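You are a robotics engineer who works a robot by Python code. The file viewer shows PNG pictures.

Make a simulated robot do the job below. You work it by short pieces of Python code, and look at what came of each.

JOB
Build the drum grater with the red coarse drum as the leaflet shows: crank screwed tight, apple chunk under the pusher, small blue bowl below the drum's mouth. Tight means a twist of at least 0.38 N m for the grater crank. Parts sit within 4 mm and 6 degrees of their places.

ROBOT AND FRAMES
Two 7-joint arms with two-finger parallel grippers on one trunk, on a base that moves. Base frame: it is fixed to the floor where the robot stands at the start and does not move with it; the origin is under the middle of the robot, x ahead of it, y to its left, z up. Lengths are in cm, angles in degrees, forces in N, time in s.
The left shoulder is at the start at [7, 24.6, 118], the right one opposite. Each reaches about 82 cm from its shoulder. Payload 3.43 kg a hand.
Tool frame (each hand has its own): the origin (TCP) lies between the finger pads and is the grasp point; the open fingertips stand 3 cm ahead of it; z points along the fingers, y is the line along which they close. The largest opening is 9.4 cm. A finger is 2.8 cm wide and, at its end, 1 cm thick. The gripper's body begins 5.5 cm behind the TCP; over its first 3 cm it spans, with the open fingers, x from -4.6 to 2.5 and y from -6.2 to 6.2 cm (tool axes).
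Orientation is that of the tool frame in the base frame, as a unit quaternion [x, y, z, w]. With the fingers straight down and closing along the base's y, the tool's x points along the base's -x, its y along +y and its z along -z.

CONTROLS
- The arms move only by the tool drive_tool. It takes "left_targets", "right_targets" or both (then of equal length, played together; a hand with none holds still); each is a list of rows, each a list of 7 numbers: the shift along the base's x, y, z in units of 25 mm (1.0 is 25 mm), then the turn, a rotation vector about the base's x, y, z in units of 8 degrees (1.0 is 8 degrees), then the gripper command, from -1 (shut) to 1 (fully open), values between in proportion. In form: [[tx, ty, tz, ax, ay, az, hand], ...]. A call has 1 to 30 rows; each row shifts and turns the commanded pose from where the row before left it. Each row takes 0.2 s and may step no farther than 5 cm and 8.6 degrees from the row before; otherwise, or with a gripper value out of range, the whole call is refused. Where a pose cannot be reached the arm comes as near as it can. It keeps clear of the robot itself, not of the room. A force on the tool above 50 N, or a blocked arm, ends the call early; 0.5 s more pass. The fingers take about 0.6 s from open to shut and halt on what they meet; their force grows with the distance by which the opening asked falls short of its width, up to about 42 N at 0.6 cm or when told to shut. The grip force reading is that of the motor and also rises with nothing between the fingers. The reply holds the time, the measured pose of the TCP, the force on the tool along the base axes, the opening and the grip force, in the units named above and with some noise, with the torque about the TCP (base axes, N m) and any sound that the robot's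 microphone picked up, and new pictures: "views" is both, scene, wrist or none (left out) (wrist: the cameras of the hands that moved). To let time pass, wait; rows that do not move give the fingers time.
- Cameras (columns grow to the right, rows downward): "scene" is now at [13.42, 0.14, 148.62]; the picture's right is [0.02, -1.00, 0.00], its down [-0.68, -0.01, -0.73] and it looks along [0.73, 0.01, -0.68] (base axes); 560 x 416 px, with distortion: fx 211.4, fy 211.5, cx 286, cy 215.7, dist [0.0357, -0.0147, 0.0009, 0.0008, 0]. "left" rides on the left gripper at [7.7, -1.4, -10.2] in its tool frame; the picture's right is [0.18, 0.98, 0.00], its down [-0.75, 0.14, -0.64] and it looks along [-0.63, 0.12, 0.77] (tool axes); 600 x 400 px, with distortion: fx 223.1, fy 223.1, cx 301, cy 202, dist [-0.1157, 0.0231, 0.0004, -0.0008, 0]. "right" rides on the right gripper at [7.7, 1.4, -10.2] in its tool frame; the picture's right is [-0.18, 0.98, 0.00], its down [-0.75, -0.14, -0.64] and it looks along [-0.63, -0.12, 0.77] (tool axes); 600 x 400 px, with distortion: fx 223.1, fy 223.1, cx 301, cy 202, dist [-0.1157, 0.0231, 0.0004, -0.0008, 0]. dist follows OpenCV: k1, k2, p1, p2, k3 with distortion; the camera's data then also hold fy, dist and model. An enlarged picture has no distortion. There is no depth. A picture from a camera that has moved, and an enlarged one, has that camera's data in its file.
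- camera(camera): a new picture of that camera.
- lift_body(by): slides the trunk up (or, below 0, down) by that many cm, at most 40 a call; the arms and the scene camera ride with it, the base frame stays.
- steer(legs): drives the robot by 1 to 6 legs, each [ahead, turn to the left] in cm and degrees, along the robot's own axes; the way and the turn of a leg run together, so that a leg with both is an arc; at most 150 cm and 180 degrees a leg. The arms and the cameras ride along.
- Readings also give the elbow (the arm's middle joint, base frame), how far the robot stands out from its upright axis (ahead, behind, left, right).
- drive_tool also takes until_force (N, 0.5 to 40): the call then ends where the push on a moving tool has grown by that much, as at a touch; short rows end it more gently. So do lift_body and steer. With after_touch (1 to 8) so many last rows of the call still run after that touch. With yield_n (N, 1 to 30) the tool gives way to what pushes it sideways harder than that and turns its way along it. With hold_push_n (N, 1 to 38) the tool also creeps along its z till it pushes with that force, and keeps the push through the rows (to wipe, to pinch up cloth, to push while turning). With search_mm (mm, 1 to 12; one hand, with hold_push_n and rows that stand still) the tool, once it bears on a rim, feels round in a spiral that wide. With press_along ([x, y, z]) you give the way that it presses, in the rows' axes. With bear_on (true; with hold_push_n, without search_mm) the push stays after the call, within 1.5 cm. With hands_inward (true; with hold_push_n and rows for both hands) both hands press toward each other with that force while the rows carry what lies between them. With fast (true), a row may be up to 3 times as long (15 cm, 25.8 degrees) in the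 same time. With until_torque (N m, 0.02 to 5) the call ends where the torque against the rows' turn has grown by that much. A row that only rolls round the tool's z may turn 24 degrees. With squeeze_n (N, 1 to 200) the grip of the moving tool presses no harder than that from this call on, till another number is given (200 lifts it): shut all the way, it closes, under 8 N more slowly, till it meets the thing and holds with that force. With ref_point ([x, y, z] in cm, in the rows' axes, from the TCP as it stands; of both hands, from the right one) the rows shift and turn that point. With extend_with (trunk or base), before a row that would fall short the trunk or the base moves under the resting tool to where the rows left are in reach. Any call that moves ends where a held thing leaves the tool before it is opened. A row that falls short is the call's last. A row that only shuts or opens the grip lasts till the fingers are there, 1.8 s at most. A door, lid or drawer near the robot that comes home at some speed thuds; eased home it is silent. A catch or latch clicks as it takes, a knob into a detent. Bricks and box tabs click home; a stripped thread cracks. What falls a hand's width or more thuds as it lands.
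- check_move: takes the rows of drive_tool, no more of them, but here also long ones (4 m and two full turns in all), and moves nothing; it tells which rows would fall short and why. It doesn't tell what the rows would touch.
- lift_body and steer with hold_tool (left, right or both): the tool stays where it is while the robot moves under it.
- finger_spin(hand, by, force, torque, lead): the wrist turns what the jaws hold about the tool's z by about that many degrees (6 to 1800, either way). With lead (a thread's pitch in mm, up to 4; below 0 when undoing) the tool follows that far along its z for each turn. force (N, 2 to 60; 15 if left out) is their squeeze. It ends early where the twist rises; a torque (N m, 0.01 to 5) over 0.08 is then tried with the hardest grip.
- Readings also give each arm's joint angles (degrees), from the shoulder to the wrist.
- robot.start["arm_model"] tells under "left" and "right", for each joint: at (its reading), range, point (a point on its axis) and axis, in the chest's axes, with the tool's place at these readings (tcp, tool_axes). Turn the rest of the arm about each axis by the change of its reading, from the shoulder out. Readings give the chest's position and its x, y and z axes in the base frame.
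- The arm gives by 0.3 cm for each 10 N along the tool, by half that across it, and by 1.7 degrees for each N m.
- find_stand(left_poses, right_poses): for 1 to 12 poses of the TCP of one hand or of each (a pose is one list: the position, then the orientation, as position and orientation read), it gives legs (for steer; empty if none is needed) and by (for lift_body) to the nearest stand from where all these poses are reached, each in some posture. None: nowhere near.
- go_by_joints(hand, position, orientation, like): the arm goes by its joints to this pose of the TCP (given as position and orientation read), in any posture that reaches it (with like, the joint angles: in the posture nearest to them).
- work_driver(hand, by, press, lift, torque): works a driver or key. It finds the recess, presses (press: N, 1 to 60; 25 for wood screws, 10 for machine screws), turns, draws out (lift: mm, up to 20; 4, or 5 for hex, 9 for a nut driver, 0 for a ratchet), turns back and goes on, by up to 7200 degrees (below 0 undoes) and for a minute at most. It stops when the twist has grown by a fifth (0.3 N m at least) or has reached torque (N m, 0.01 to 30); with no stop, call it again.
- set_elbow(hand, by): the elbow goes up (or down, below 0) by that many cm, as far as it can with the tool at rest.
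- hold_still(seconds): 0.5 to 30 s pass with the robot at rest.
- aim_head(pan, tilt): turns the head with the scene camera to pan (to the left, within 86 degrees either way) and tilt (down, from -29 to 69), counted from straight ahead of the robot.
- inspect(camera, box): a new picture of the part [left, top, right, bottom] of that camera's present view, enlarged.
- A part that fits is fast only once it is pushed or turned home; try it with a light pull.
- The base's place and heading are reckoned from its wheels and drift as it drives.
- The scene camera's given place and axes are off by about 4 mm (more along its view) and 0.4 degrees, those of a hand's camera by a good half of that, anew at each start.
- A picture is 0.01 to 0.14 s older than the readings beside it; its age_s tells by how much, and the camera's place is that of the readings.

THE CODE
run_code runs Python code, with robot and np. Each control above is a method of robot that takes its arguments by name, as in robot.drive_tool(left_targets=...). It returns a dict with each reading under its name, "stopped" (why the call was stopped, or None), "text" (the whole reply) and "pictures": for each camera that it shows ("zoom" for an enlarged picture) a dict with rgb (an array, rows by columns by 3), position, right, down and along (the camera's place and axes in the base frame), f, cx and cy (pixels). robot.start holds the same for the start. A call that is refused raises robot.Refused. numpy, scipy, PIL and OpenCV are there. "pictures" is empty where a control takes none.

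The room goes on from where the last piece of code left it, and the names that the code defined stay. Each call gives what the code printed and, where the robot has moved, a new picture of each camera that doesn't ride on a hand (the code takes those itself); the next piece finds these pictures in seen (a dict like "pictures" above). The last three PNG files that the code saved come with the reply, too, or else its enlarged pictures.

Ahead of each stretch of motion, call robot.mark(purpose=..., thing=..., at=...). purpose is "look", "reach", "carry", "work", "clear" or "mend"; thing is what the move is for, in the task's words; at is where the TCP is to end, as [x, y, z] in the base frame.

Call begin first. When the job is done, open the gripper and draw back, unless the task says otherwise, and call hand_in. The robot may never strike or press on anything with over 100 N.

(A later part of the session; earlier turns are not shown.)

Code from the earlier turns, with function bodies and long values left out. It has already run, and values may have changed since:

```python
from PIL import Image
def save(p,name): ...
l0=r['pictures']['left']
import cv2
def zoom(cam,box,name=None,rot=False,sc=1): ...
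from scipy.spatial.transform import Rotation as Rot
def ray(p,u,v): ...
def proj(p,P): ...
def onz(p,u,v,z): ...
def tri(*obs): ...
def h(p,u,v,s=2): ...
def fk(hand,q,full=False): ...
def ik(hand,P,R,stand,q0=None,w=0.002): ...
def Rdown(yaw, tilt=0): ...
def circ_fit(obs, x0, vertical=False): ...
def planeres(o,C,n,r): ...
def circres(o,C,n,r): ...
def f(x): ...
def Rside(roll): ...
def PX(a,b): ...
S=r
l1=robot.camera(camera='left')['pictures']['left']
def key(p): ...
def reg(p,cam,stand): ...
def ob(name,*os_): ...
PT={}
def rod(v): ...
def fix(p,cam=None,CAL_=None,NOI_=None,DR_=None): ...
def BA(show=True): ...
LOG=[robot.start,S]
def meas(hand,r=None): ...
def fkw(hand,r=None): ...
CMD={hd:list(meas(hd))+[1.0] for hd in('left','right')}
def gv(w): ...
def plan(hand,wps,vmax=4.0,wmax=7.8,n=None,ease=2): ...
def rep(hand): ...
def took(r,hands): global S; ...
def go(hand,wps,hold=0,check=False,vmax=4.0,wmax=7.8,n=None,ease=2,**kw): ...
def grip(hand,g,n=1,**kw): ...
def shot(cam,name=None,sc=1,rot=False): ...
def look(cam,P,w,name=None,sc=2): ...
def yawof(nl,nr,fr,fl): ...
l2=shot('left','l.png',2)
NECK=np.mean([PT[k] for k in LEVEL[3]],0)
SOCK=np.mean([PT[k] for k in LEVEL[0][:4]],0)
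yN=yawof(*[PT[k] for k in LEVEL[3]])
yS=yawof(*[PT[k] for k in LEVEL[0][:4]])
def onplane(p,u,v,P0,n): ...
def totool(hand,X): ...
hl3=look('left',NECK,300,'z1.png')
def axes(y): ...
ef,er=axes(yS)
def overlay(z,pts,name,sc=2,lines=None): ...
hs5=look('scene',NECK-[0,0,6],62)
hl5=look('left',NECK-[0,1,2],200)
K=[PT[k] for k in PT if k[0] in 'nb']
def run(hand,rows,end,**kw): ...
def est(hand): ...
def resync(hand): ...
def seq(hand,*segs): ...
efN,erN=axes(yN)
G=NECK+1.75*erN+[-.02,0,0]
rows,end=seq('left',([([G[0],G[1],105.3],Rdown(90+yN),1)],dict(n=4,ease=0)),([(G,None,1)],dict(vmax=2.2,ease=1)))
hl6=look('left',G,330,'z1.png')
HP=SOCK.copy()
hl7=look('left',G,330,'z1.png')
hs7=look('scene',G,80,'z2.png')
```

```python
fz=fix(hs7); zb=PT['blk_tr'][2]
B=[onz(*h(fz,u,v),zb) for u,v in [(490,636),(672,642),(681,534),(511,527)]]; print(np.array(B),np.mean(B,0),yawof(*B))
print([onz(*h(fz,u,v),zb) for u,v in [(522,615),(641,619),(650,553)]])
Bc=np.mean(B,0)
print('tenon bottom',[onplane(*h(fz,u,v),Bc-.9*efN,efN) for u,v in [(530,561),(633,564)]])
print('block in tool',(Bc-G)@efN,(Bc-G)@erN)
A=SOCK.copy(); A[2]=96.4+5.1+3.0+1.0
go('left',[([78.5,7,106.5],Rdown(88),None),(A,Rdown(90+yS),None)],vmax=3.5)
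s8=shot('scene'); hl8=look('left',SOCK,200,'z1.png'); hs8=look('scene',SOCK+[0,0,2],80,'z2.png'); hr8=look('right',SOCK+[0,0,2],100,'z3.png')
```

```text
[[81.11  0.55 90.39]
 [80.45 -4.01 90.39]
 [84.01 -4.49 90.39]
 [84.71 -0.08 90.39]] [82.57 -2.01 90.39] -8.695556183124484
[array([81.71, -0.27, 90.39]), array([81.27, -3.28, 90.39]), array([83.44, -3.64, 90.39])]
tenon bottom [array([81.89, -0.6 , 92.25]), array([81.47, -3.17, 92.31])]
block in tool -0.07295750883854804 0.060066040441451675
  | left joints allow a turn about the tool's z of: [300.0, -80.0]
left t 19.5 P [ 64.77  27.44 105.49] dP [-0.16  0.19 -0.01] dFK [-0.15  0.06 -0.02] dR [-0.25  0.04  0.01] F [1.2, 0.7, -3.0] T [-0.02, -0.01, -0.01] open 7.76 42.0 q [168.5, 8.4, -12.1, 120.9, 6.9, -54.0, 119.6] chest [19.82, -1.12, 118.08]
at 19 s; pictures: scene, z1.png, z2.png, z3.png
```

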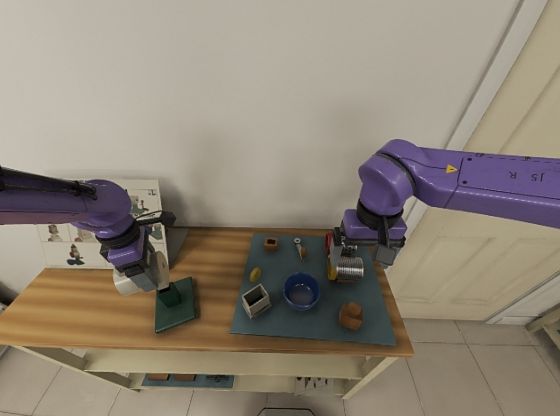

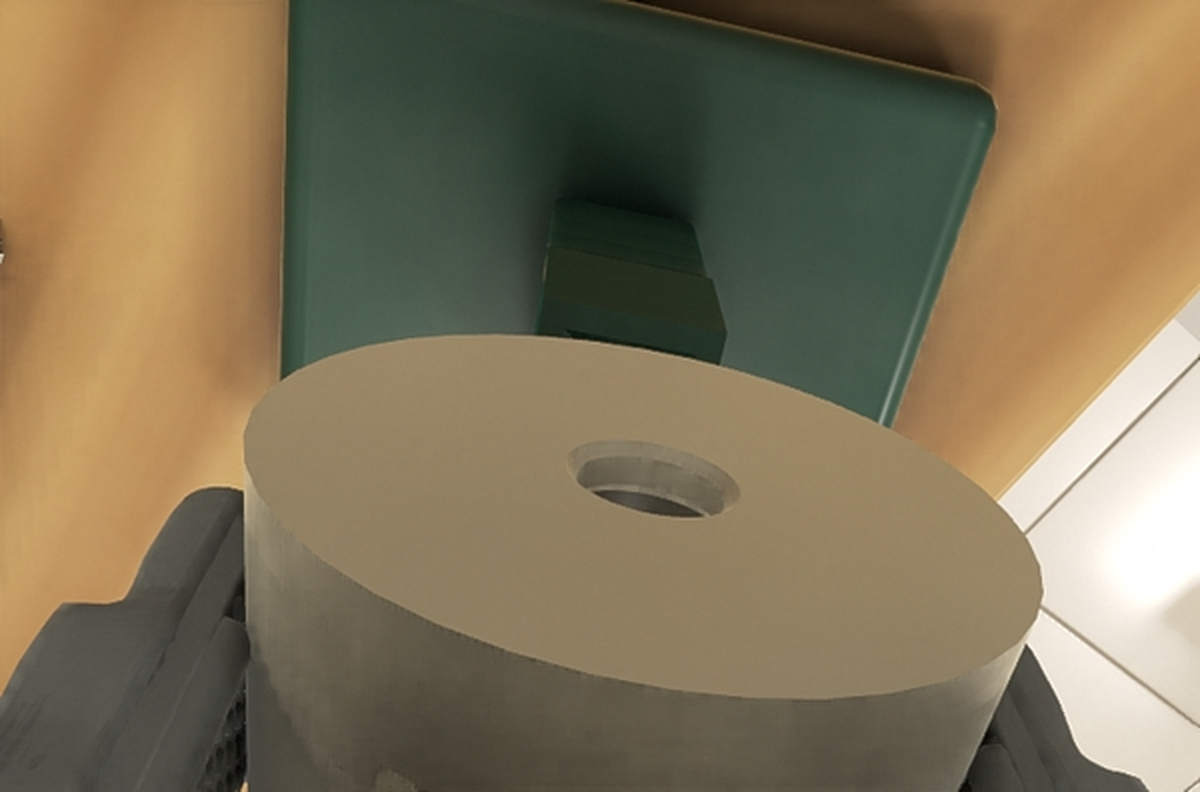

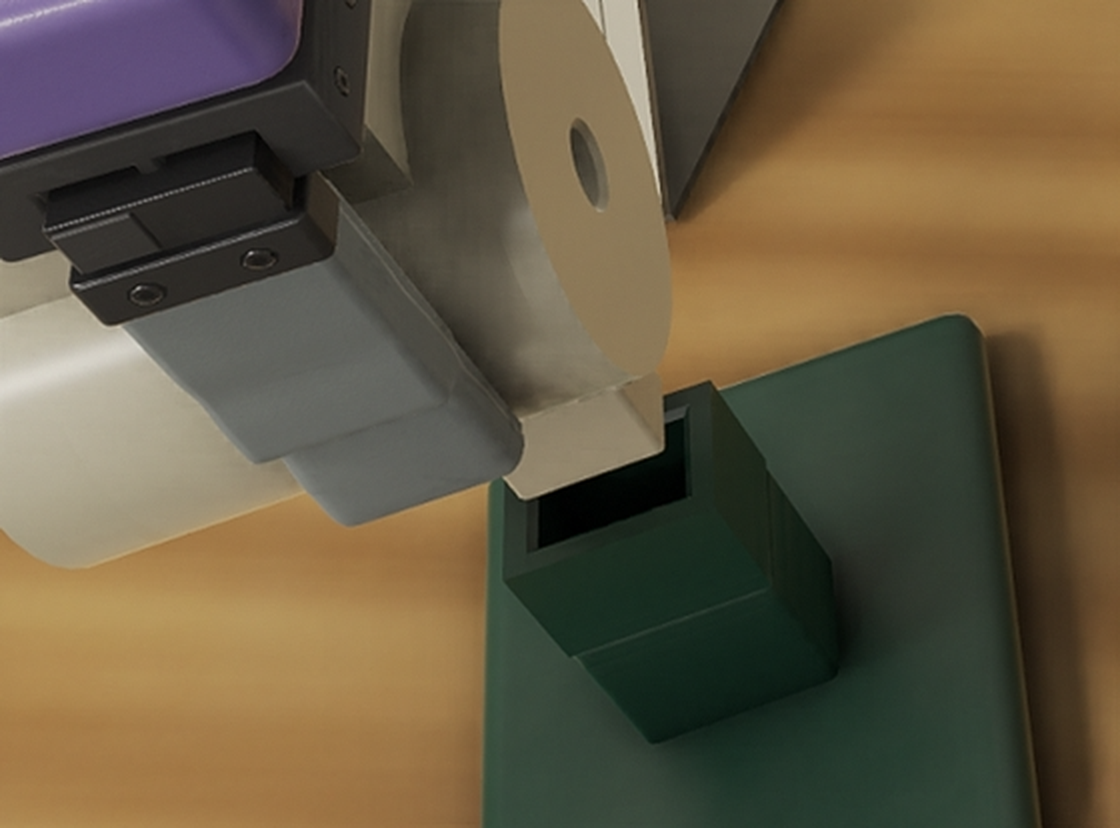

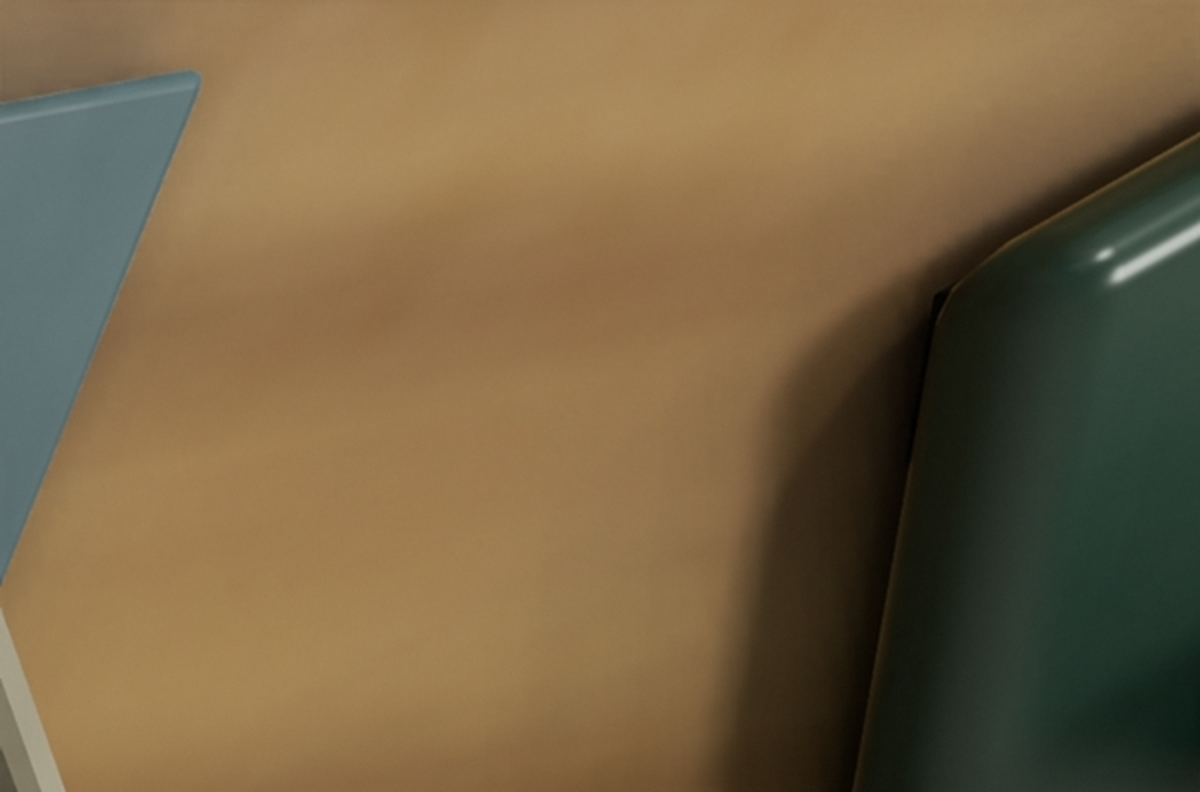

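```python
hl9=look('left',SOCK+1.9*er,100,'z1.png'); hs9=look('scene',SOCK+[0,0,1],40,'z2.png')
im=hl9['rgb'].astype(float); Image.fromarray(np.clip(im*2.6,0,255).astype(np.uint8)).resize((1200,792),Image.LANCZOS).save('z1.png')
for k in ['s_nr','s_fr','si_fr']: print(k,proj(fix(hl9),PT[k])*2+.5,proj(fix(hs9),PT[k])*2+.5)
```

```text
s_nr [[783.54 455.41]] [[823.18 542.63]]
s_fr [[415.1  382.92]] [[813.09 286.64]]
si_fr [[462.34 446.47]] [[771.5  338.15]]
at 19 s; pictures: z2.png, z1.png
```

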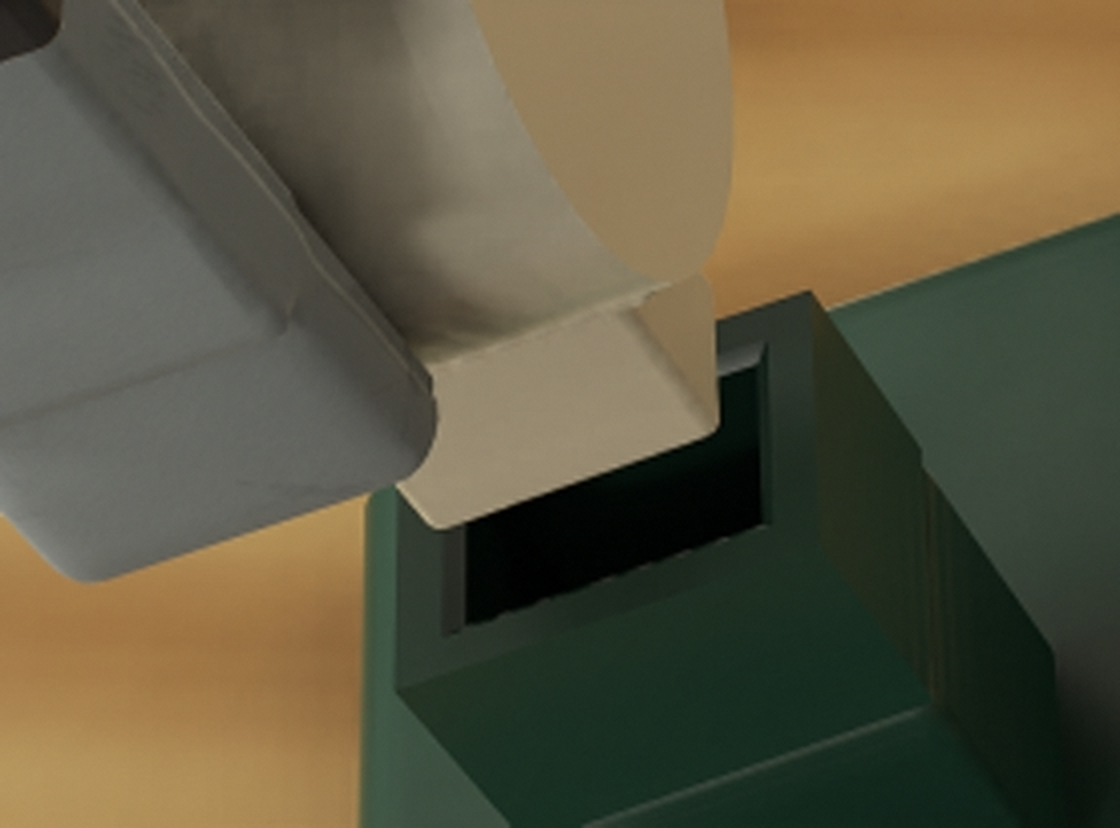

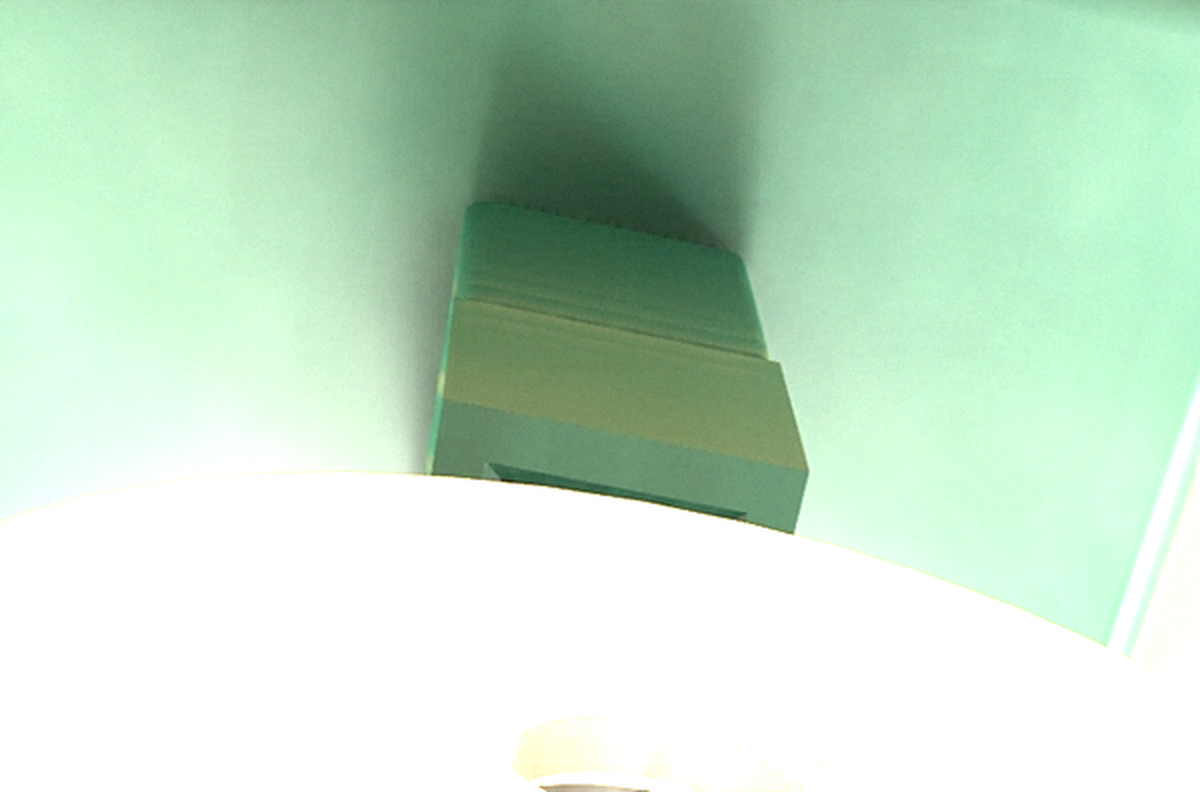

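```python
def toolof(p,cam):
    """tool pose that belongs to a hand camera's picture (same reading)"""
    for r in LOG[::-1]:
        P,R=meas(cam,r); o=P+R@np.array([7.7,-1.4 if cam=='left' else 1.4,-10.2])
        if np.linalg.norm(o-p['position'])<.25: return P,R,o-p['position']
for z in (l0,l1,l2,hl3,hl5,hl6,hl7,hl9): 
    t=toolof(z,'left'); print(None if t is None else t[1].T@t[2])
fz=fix(hl9); a=onz(*h(fz,440,397),SOCK[2]); b=onz(*h(fz,808,471),SOCK[2]); c=(a+b)/2-1.9*er; P,R=meas('left'); print('socket in tool',R.T@(c-P),np.linalg.norm(a-b),np.degrees(np.arctan2(*(a-b)[[1,0]])), 'cam-rel',R.T@(c-hl9['position']))
fz=fix(hl7); a=onz(*h(fz,552,232),zb); b=onz(*h(fz,685,258),zb); c=(a+b)/2-2.25*erN; P,R=meas('left',LOG[-2]); print('block in tool',R.T@(c-P),np.linalg.norm(a-b),np.degrees(np.arctan2(*(a-b)[[1,0]])),'cam-rel',R.T@(c-hl7['position']))
fz=fix(hs9); sc_=np.mean([onz(*h(fz,u,v),SOCK[2]) for u,v in [(396,690),(810,290)]],0); print(sc_)
for z in (96.6,96.7,96.8,96.9):
    a=onz(*h(fz,434,533),z); b=onz(*h(fz,722,431),z); c=(a+b)/2+.9*ef; print(z,(c-sc_)@ef,(c-sc_)@er,np.linalg.norm(a-b),np.degrees(np.arctan2(*(a-b)[[1,0]]))-90)
```

```text
[0.03 0.16 0.17]
[ 0.   -0.14  0.06]
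[-0.03  0.06 -0.07]
[0.18 0.02 0.1 ]
None
[ 0.05  0.13 -0.11]
[0.2  0.03 0.07]
[-0.01  0.06  0.05]
socket in tool [ 0.11  0.1  10.01] 2.9998427197317032 17.12578481060331 cam-rel [-7.6   1.56 20.26]
block in tool [-0.02  0.12 10.55] 3.6686822617742147 -9.055303470622324 cam-rel [-7.52  1.55 20.82]
[64.9  27.28 95.48]
96.6 0.22109951343470857 0.13342216473140978 2.560572117897336 18.57841956438415
96.7 0.14698625414650648 0.1692931745203222 2.555696042817494 18.578419564384006
96.8 0.07287299485829189 0.20516418430922698 2.550819967737656 18.57841956438385
96.9 -0.0012402644299237824 0.24103519409813515 2.545943892657812 18.578419564384063
at 19 s; pictures: none, as the robot has not moved
```

```python
A=CMD['left'][0]-.12*er-.03*ef
rows,end=seq('left',([(A-[0,0,.6],None,None)],dict(vmax=.4,ease=0)),([(A-[0,0,4.4],None,None)],dict(vmax=.35,ease=0)))
run('left',rows,end,until_force=8)
hs10=look('scene',SOCK+[0,0,1],50,'z2.png')
```

```text
STOPPED: stopped in row 7 (left hand): the force on the tool changed by as much as was asked; the commanded pose now lies on the row's line, as far along as the tool got
  | left joints allow a turn about the tool's z of: [350.0, -80.0]
  | stopped in row 7 (left hand): the force on the tool changed by as much as was asked; the commanded pose now lies on the row's line, as far along as the tool got
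left t 21.3 P [ 64.84  27.48 104.21] dP [-0.02  0.12  3.11] dFK [-0.14  0.06  3.  ] dR [-0.21  0.3  -0.24] F [-0.8, -0.1, -2.5] T [-0.01, -0.01, 0.01] open 7.75 41.7 q [166.5, 8.6, -12.3, 121.2, 6.4, -51.7, 118.6] chest [19.8, -1.12, 118.08]
at 21 s; pictures: scene, z2.png
```

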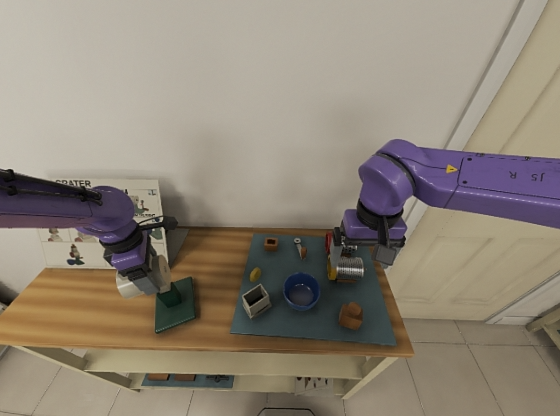

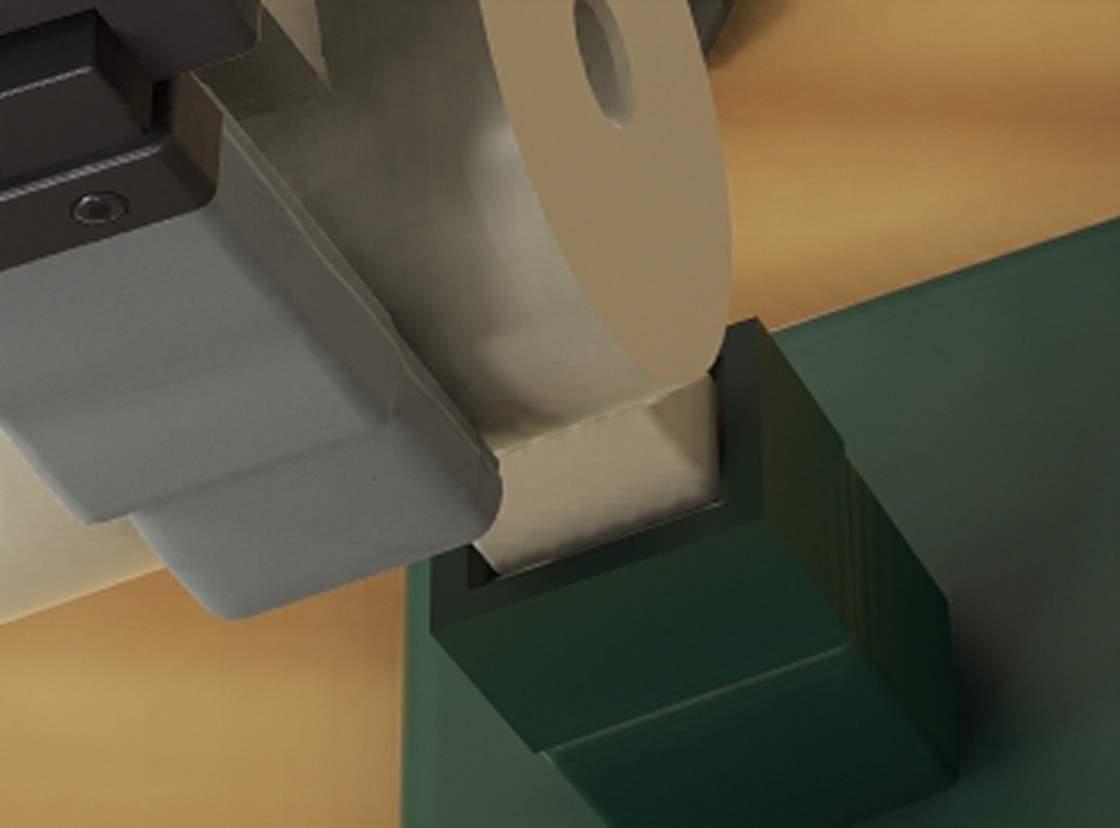

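```python
def bright(z,name,g=.55,sc=2):
    im=(255*(z['rgb']/255.)**g).astype(np.uint8); Image.fromarray(im).resize((im.shape[1]*sc,im.shape[0]*sc),Image.LANCZOS).save(name)
hs11=look('scene',SOCK,24); bright(hs11,'z1.png')
hl11=look('left',SOCK+1.9*er,100); bright(hl11,'z2.png')
hl12=zoom('left',[135,60,465,280],'z3.png',False,2)
```

```text
at 21 s; pictures: z1.png, z2.png, z3.png
```

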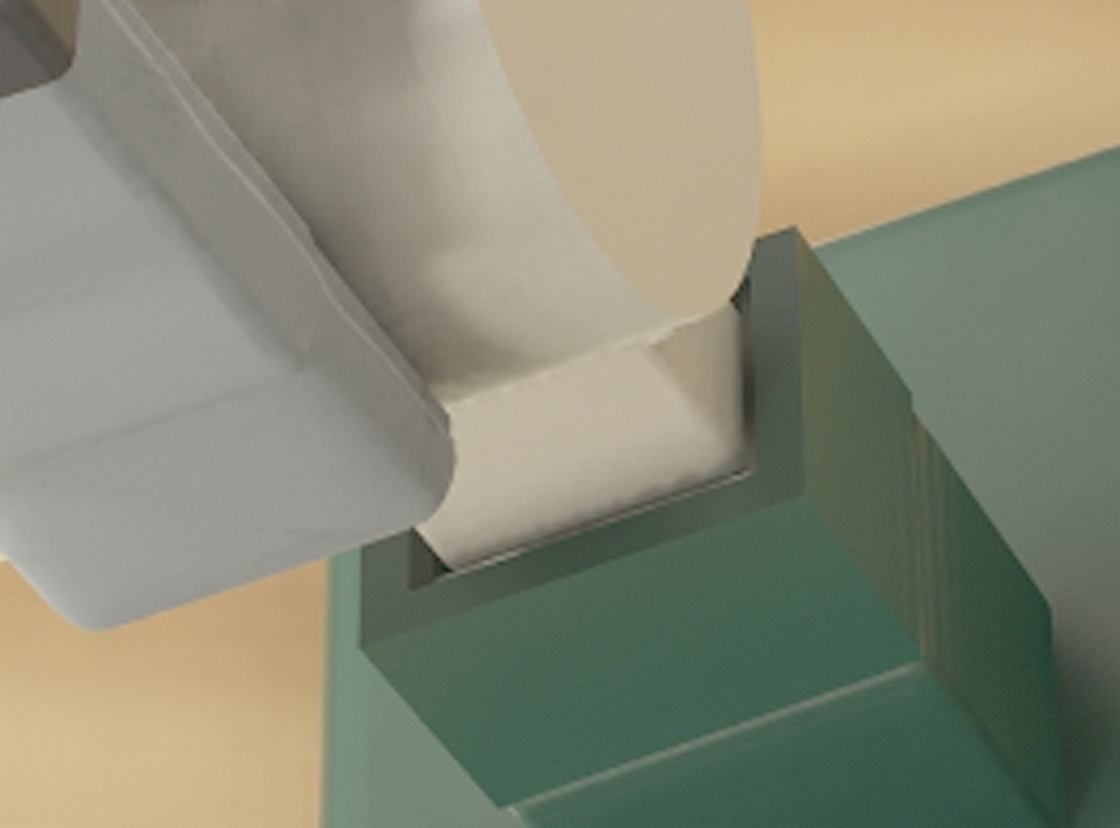

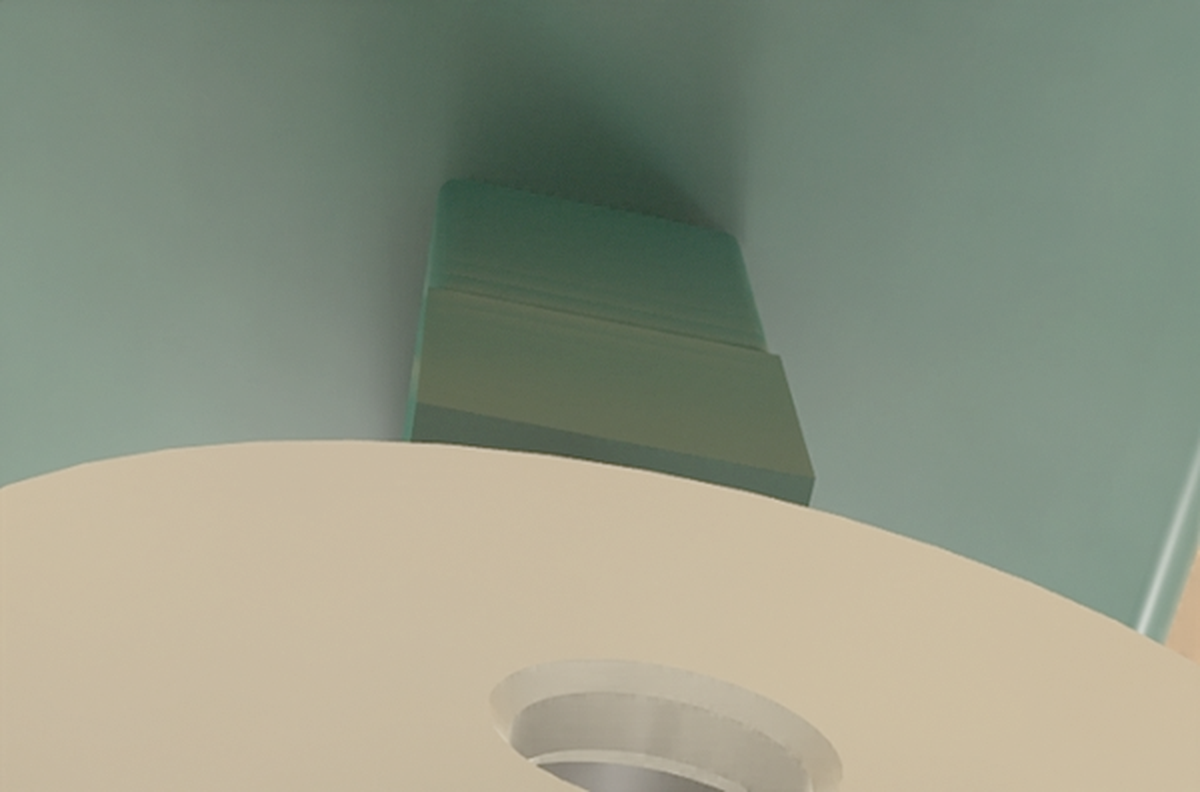

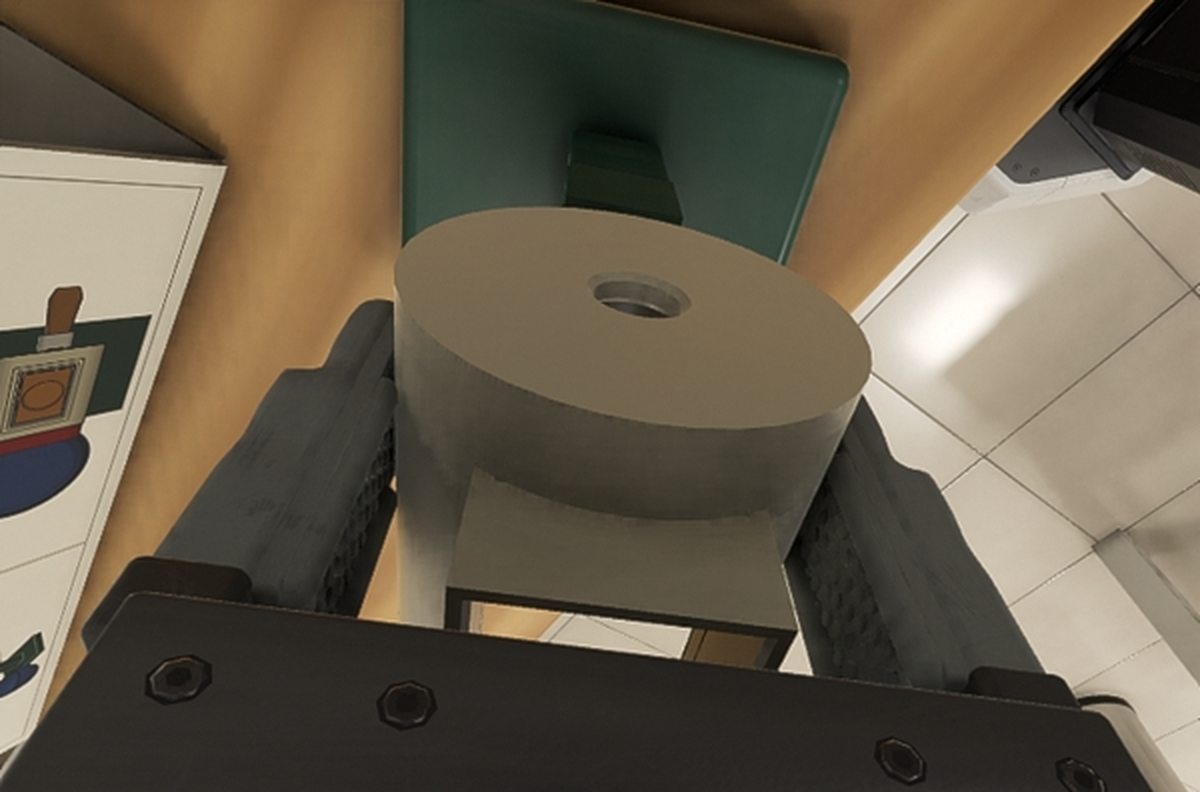

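```python
def rel(hand,steps,g=None,**kw):
    """steps: list of (shift cm, rotvec deg, rows)"""
    g=CMD[hand][2] if g is None else g; rows=[]; P,R,_=CMD[hand]
    for d,w,n in steps:
        d=np.array(d,float)*np.ones(3); w=np.array(w,float)*np.ones(3)
        rows+=[list(d/n/2.5)+list(w/n/8)+[g]]*n; P=P+d; R=rod(np.radians(w))@R
    return run(hand,[[float(x) for x in r_] for r_ in rows],[P,R,g],**kw)
rel('left',[(-.11*er+.05*ef,0,2),([0,0,-3.2],0,10)],until_force=8)
hs12=look('scene',SOCK+[0,0,1],40); bright(hs12,'z1.png')
```

```text
STOPPED: stopped in row 5 (left hand): the force on the tool changed by as much as was asked; the commanded pose now lies on the row's line, as far along as the tool got
  | left joints allow a turn about the tool's z of: [350.0, -80.0]
  | stopped in row 5 (left hand): the force on the tool changed by as much as was asked; the commanded pose now lies on the row's line, as far along as the tool got
left t 22.7 P [ 64.87  27.5  104.19] dP [ 0.02 -0.1   3.18] dFK [-0.03 -0.2   3.07] dR [ 0.09  0.51 -0.07] F [-1.6, -1.5, -2.8] T [-0.07, 0.22, -0.07] open 7.75 41.3 q [166.1, 8.3, -12.2, 120.8, 6.7, -52.1, 118.6] chest [19.77, -1.13, 118.08]
at 23 s; pictures: scene, z1.png
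```

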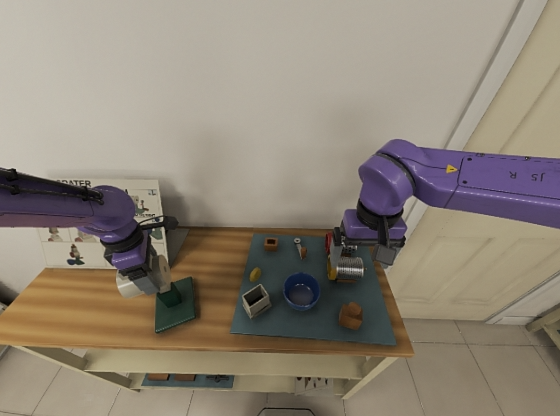

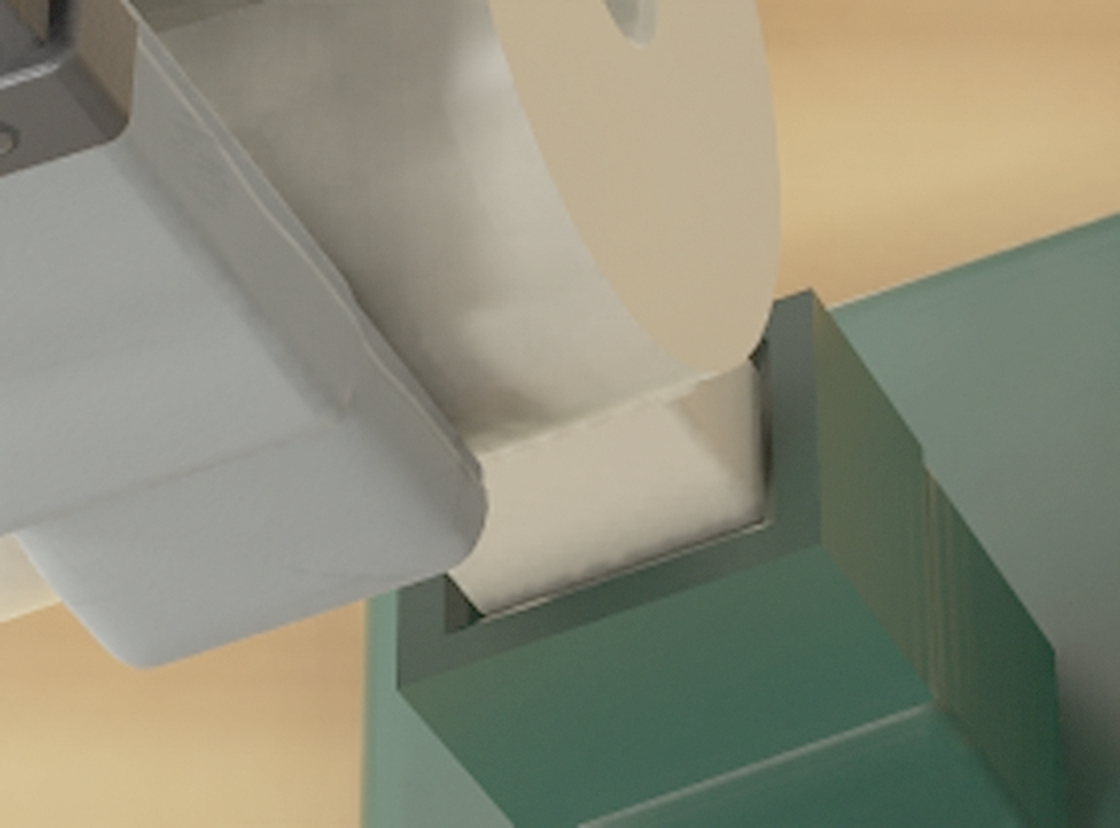

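```python
robot.mark(purpose='work',thing='grater housing',at=HP.tolist())
rel('left',[(-.08*ef,0,1)])
r=rel('left',[(0,0,5)],hold_push_n=16,search_mm=2); resync('left')
hs12=look('scene',SOCK+[0,0,1],60); bright(hs12,'z1.png')
```

```text
| left joints allow a turn about the tool's z of: [320.0, -80.0]
left t 23.3 P [ 64.69  27.54 104.15] dP [-0.1   0.06 -0.04] dFK [-0.01  0.04 -0.03] dR [-0.22 -0.69  0.16] F [-1.3, -0.6, -1.5] T [-0.09, 0.09, 0.01] open 7.75 41.4 q [166.6, 8.5, -12.5, 121.2, 6.5, -51.5, 118.3] chest [19.77, -1.13, 118.08]
  | left_mean force: [-2.42, -1.77, 4.45]
  | right_mean force: [0.01, 0.0, 0.0]
  | left joints allow a turn about the tool's z of: [360.0, -80.0]
  | the left tool went since the first touch: [-0.08, 0.04, 0.0]
left t 42.6 P [ 64.5   27.58 101.49] dP [-0.29  0.1  -2.7 ] dFK [-0.16  0.11 -2.73] dR [ 0.1  -1.21 -0.66] F [-0.9, -2.8, 6.2] T [-0.08, -0.07, 0.13] open 7.73 40.7 q [162.7, 7.1, -13.3, 122.5, 7.7, -45.1, 113.2] chest [19.68, -1.25, 118.07]
at 43 s; pictures: scene, z1.png
```

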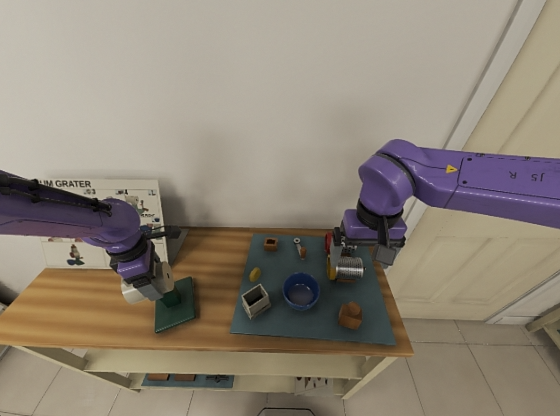

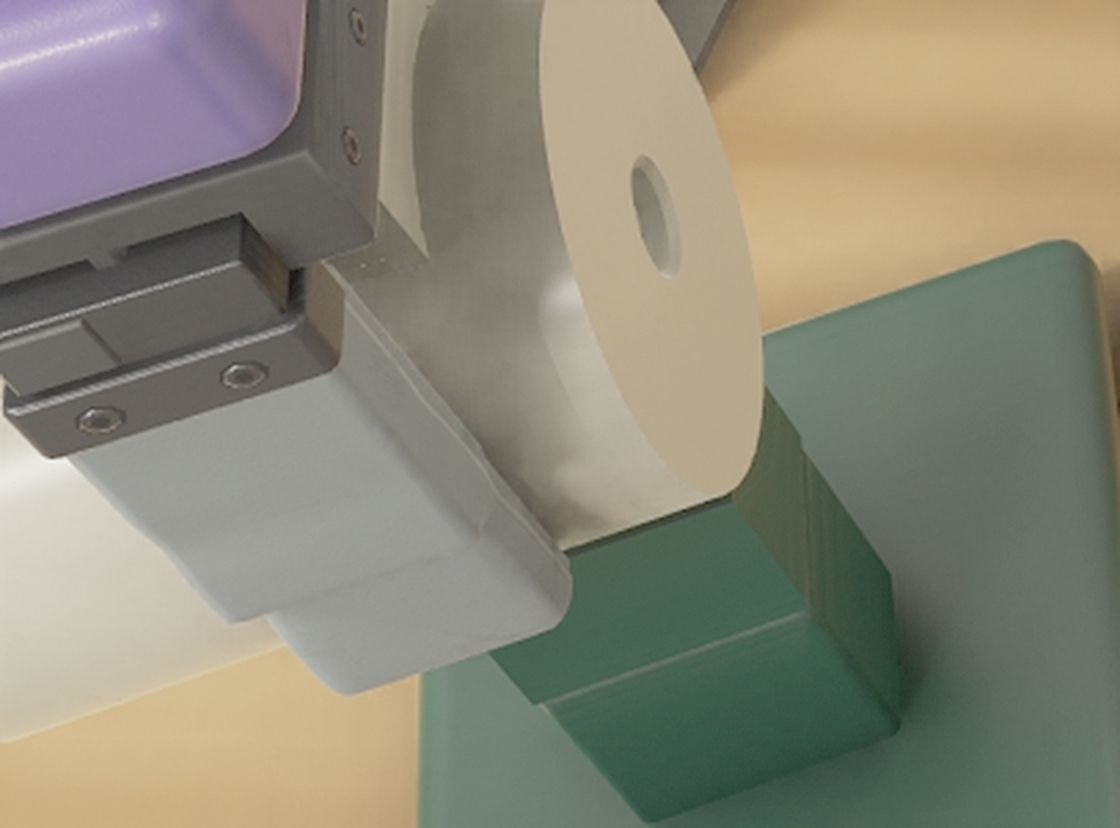

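```python
def absrot(hand,R0): return Rot.from_matrix(meas(hand)[1]@R0.T).as_rotvec(degrees=True)
print(absrot('left',Rdown(90+yS)))
rel('left',[([0,0,-.45],0,3),(0,0,3)])
print(absrot('left',Rdown(90+yS)))
hsA=look('scene',SOCK+[0,0,1],60); overlay(hsA,[PT[k] for k in PT if k[0]=='s'],'z1.png')
```

```text
[-0.02 -0.41 -0.98]
  | left_mean force: [0.19, -3.67, 15.11]
  | right_mean force: [0.27, -0.02, -0.17]
  | left joints allow a turn about the tool's z of: [350.0, -90.0]
left t 43.8 P [ 64.52  27.57 101.48] dP [ 0.02 -0.01  0.44] dFK [0.21 0.01 0.35] dR [0.07 0.09 0.41] F [0.7, -3.3, 15.4] T [0.01, -0.05, -0.02] open 7.73 40.8 q [162.4, 6.9, -13.3, 122.3, 7.9, -45.1, 113.5] chest [19.56, -1.41, 118.04]
[ 0.05 -0.32 -0.56]
at 44 s; pictures: scene, z1.png
```

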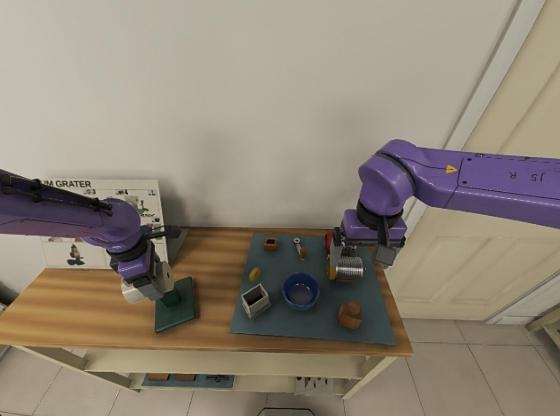

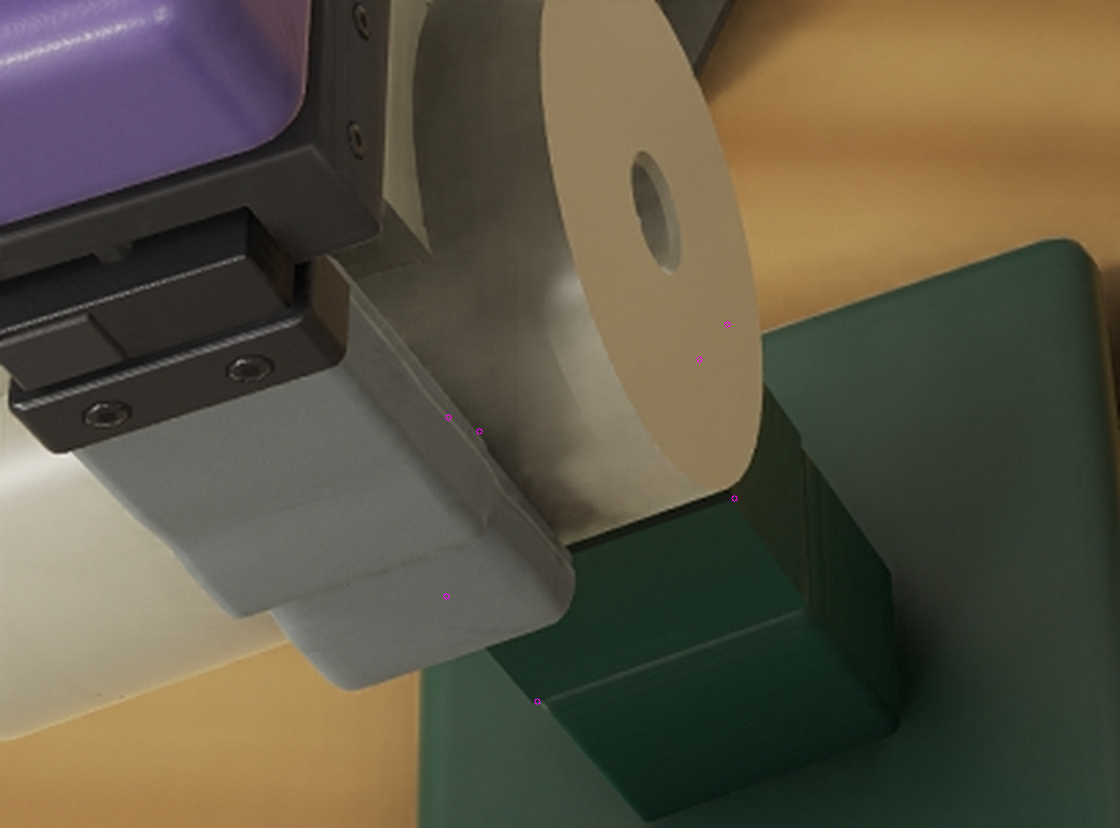

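```python
rel('left',[([0,-.06,.95],0,4),(0,0,3)])
print(absrot('left',Rdown(90+yS)))
hsA=look('scene',SOCK+[0,0,1],60); overlay(hsA,[PT[k] for k in PT if k[0]=='s'],'z1.png')
```

```text
| left_mean force: [0.93, -2.44, -2.62]
  | right_mean force: [0.19, 0.34, -0.06]
  | left joints allow a turn about the tool's z of: [360.0, -80.0]
left t 45.3 P [ 64.58  27.53 101.77] dP [ 0.08  0.01 -0.22] dFK [ 0.01  0.03 -0.24] dR [-0.23  0.46  0.57] F [1.1, -1.5, -2.1] T [-0.12, -0.04, -0.01] open 7.73 41.0 q [163.1, 7.0, -13.4, 122.4, 8.4, -46.2, 113.6] chest [19.86, -1.2, 118.13]
[-0.25  0.04 -0.4 ]
at 45 s; pictures: scene, z1.png
```

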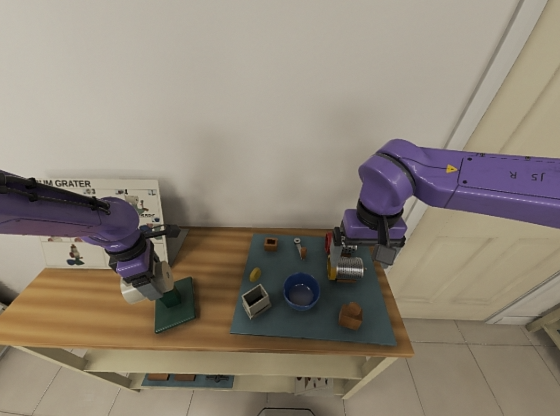

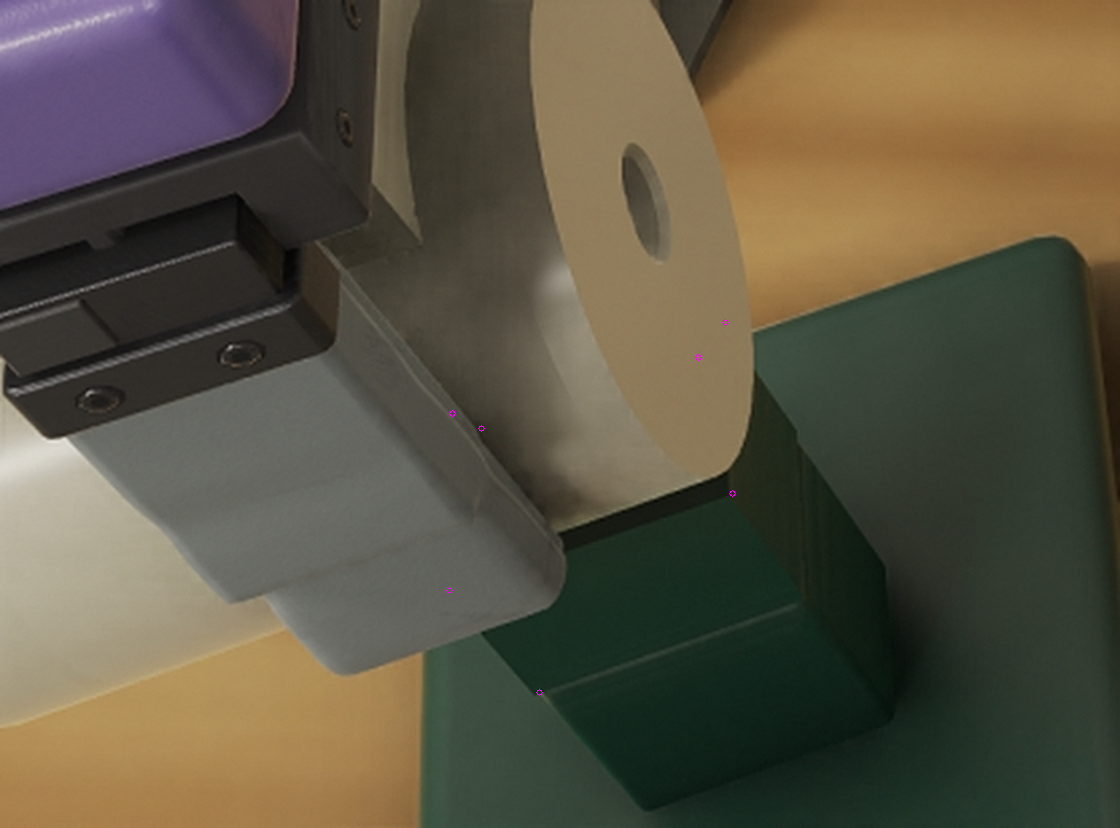

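```python
resync('left')
rel('left',[([0.02,-.06,-1.45],0,5),(0,0,3)])
print(absrot('left',Rdown(90+yS)))
hsA=look('scene',SOCK+[0,0,1],60); overlay(hsA,[PT[k] for k in PT if k[0]=='s'],'z1.png')
```

```text
| left_mean force: [0.41, -3.48, 27.08]
  | right_mean force: [0.16, 0.03, -0.26]
  | left joints allow a turn about the tool's z of: [350.0, -90.0]
left t 47.0 P [ 64.72  27.49 101.62] dP [0.12 0.02 1.3 ] dFK [0.19 0.13 0.96] dR [ 0.62 -0.32  0.  ] F [0.5, -3.8, 27.5] T [0.1, 0.14, 0.05] open 7.73 41.1 q [161.9, 6.5, -13.3, 122.0, 8.3, -45.2, 113.4] chest [19.49, -1.44, 118.06]
[ 0.37 -0.27 -0.4 ]
at 47 s; pictures: scene, z1.png
```

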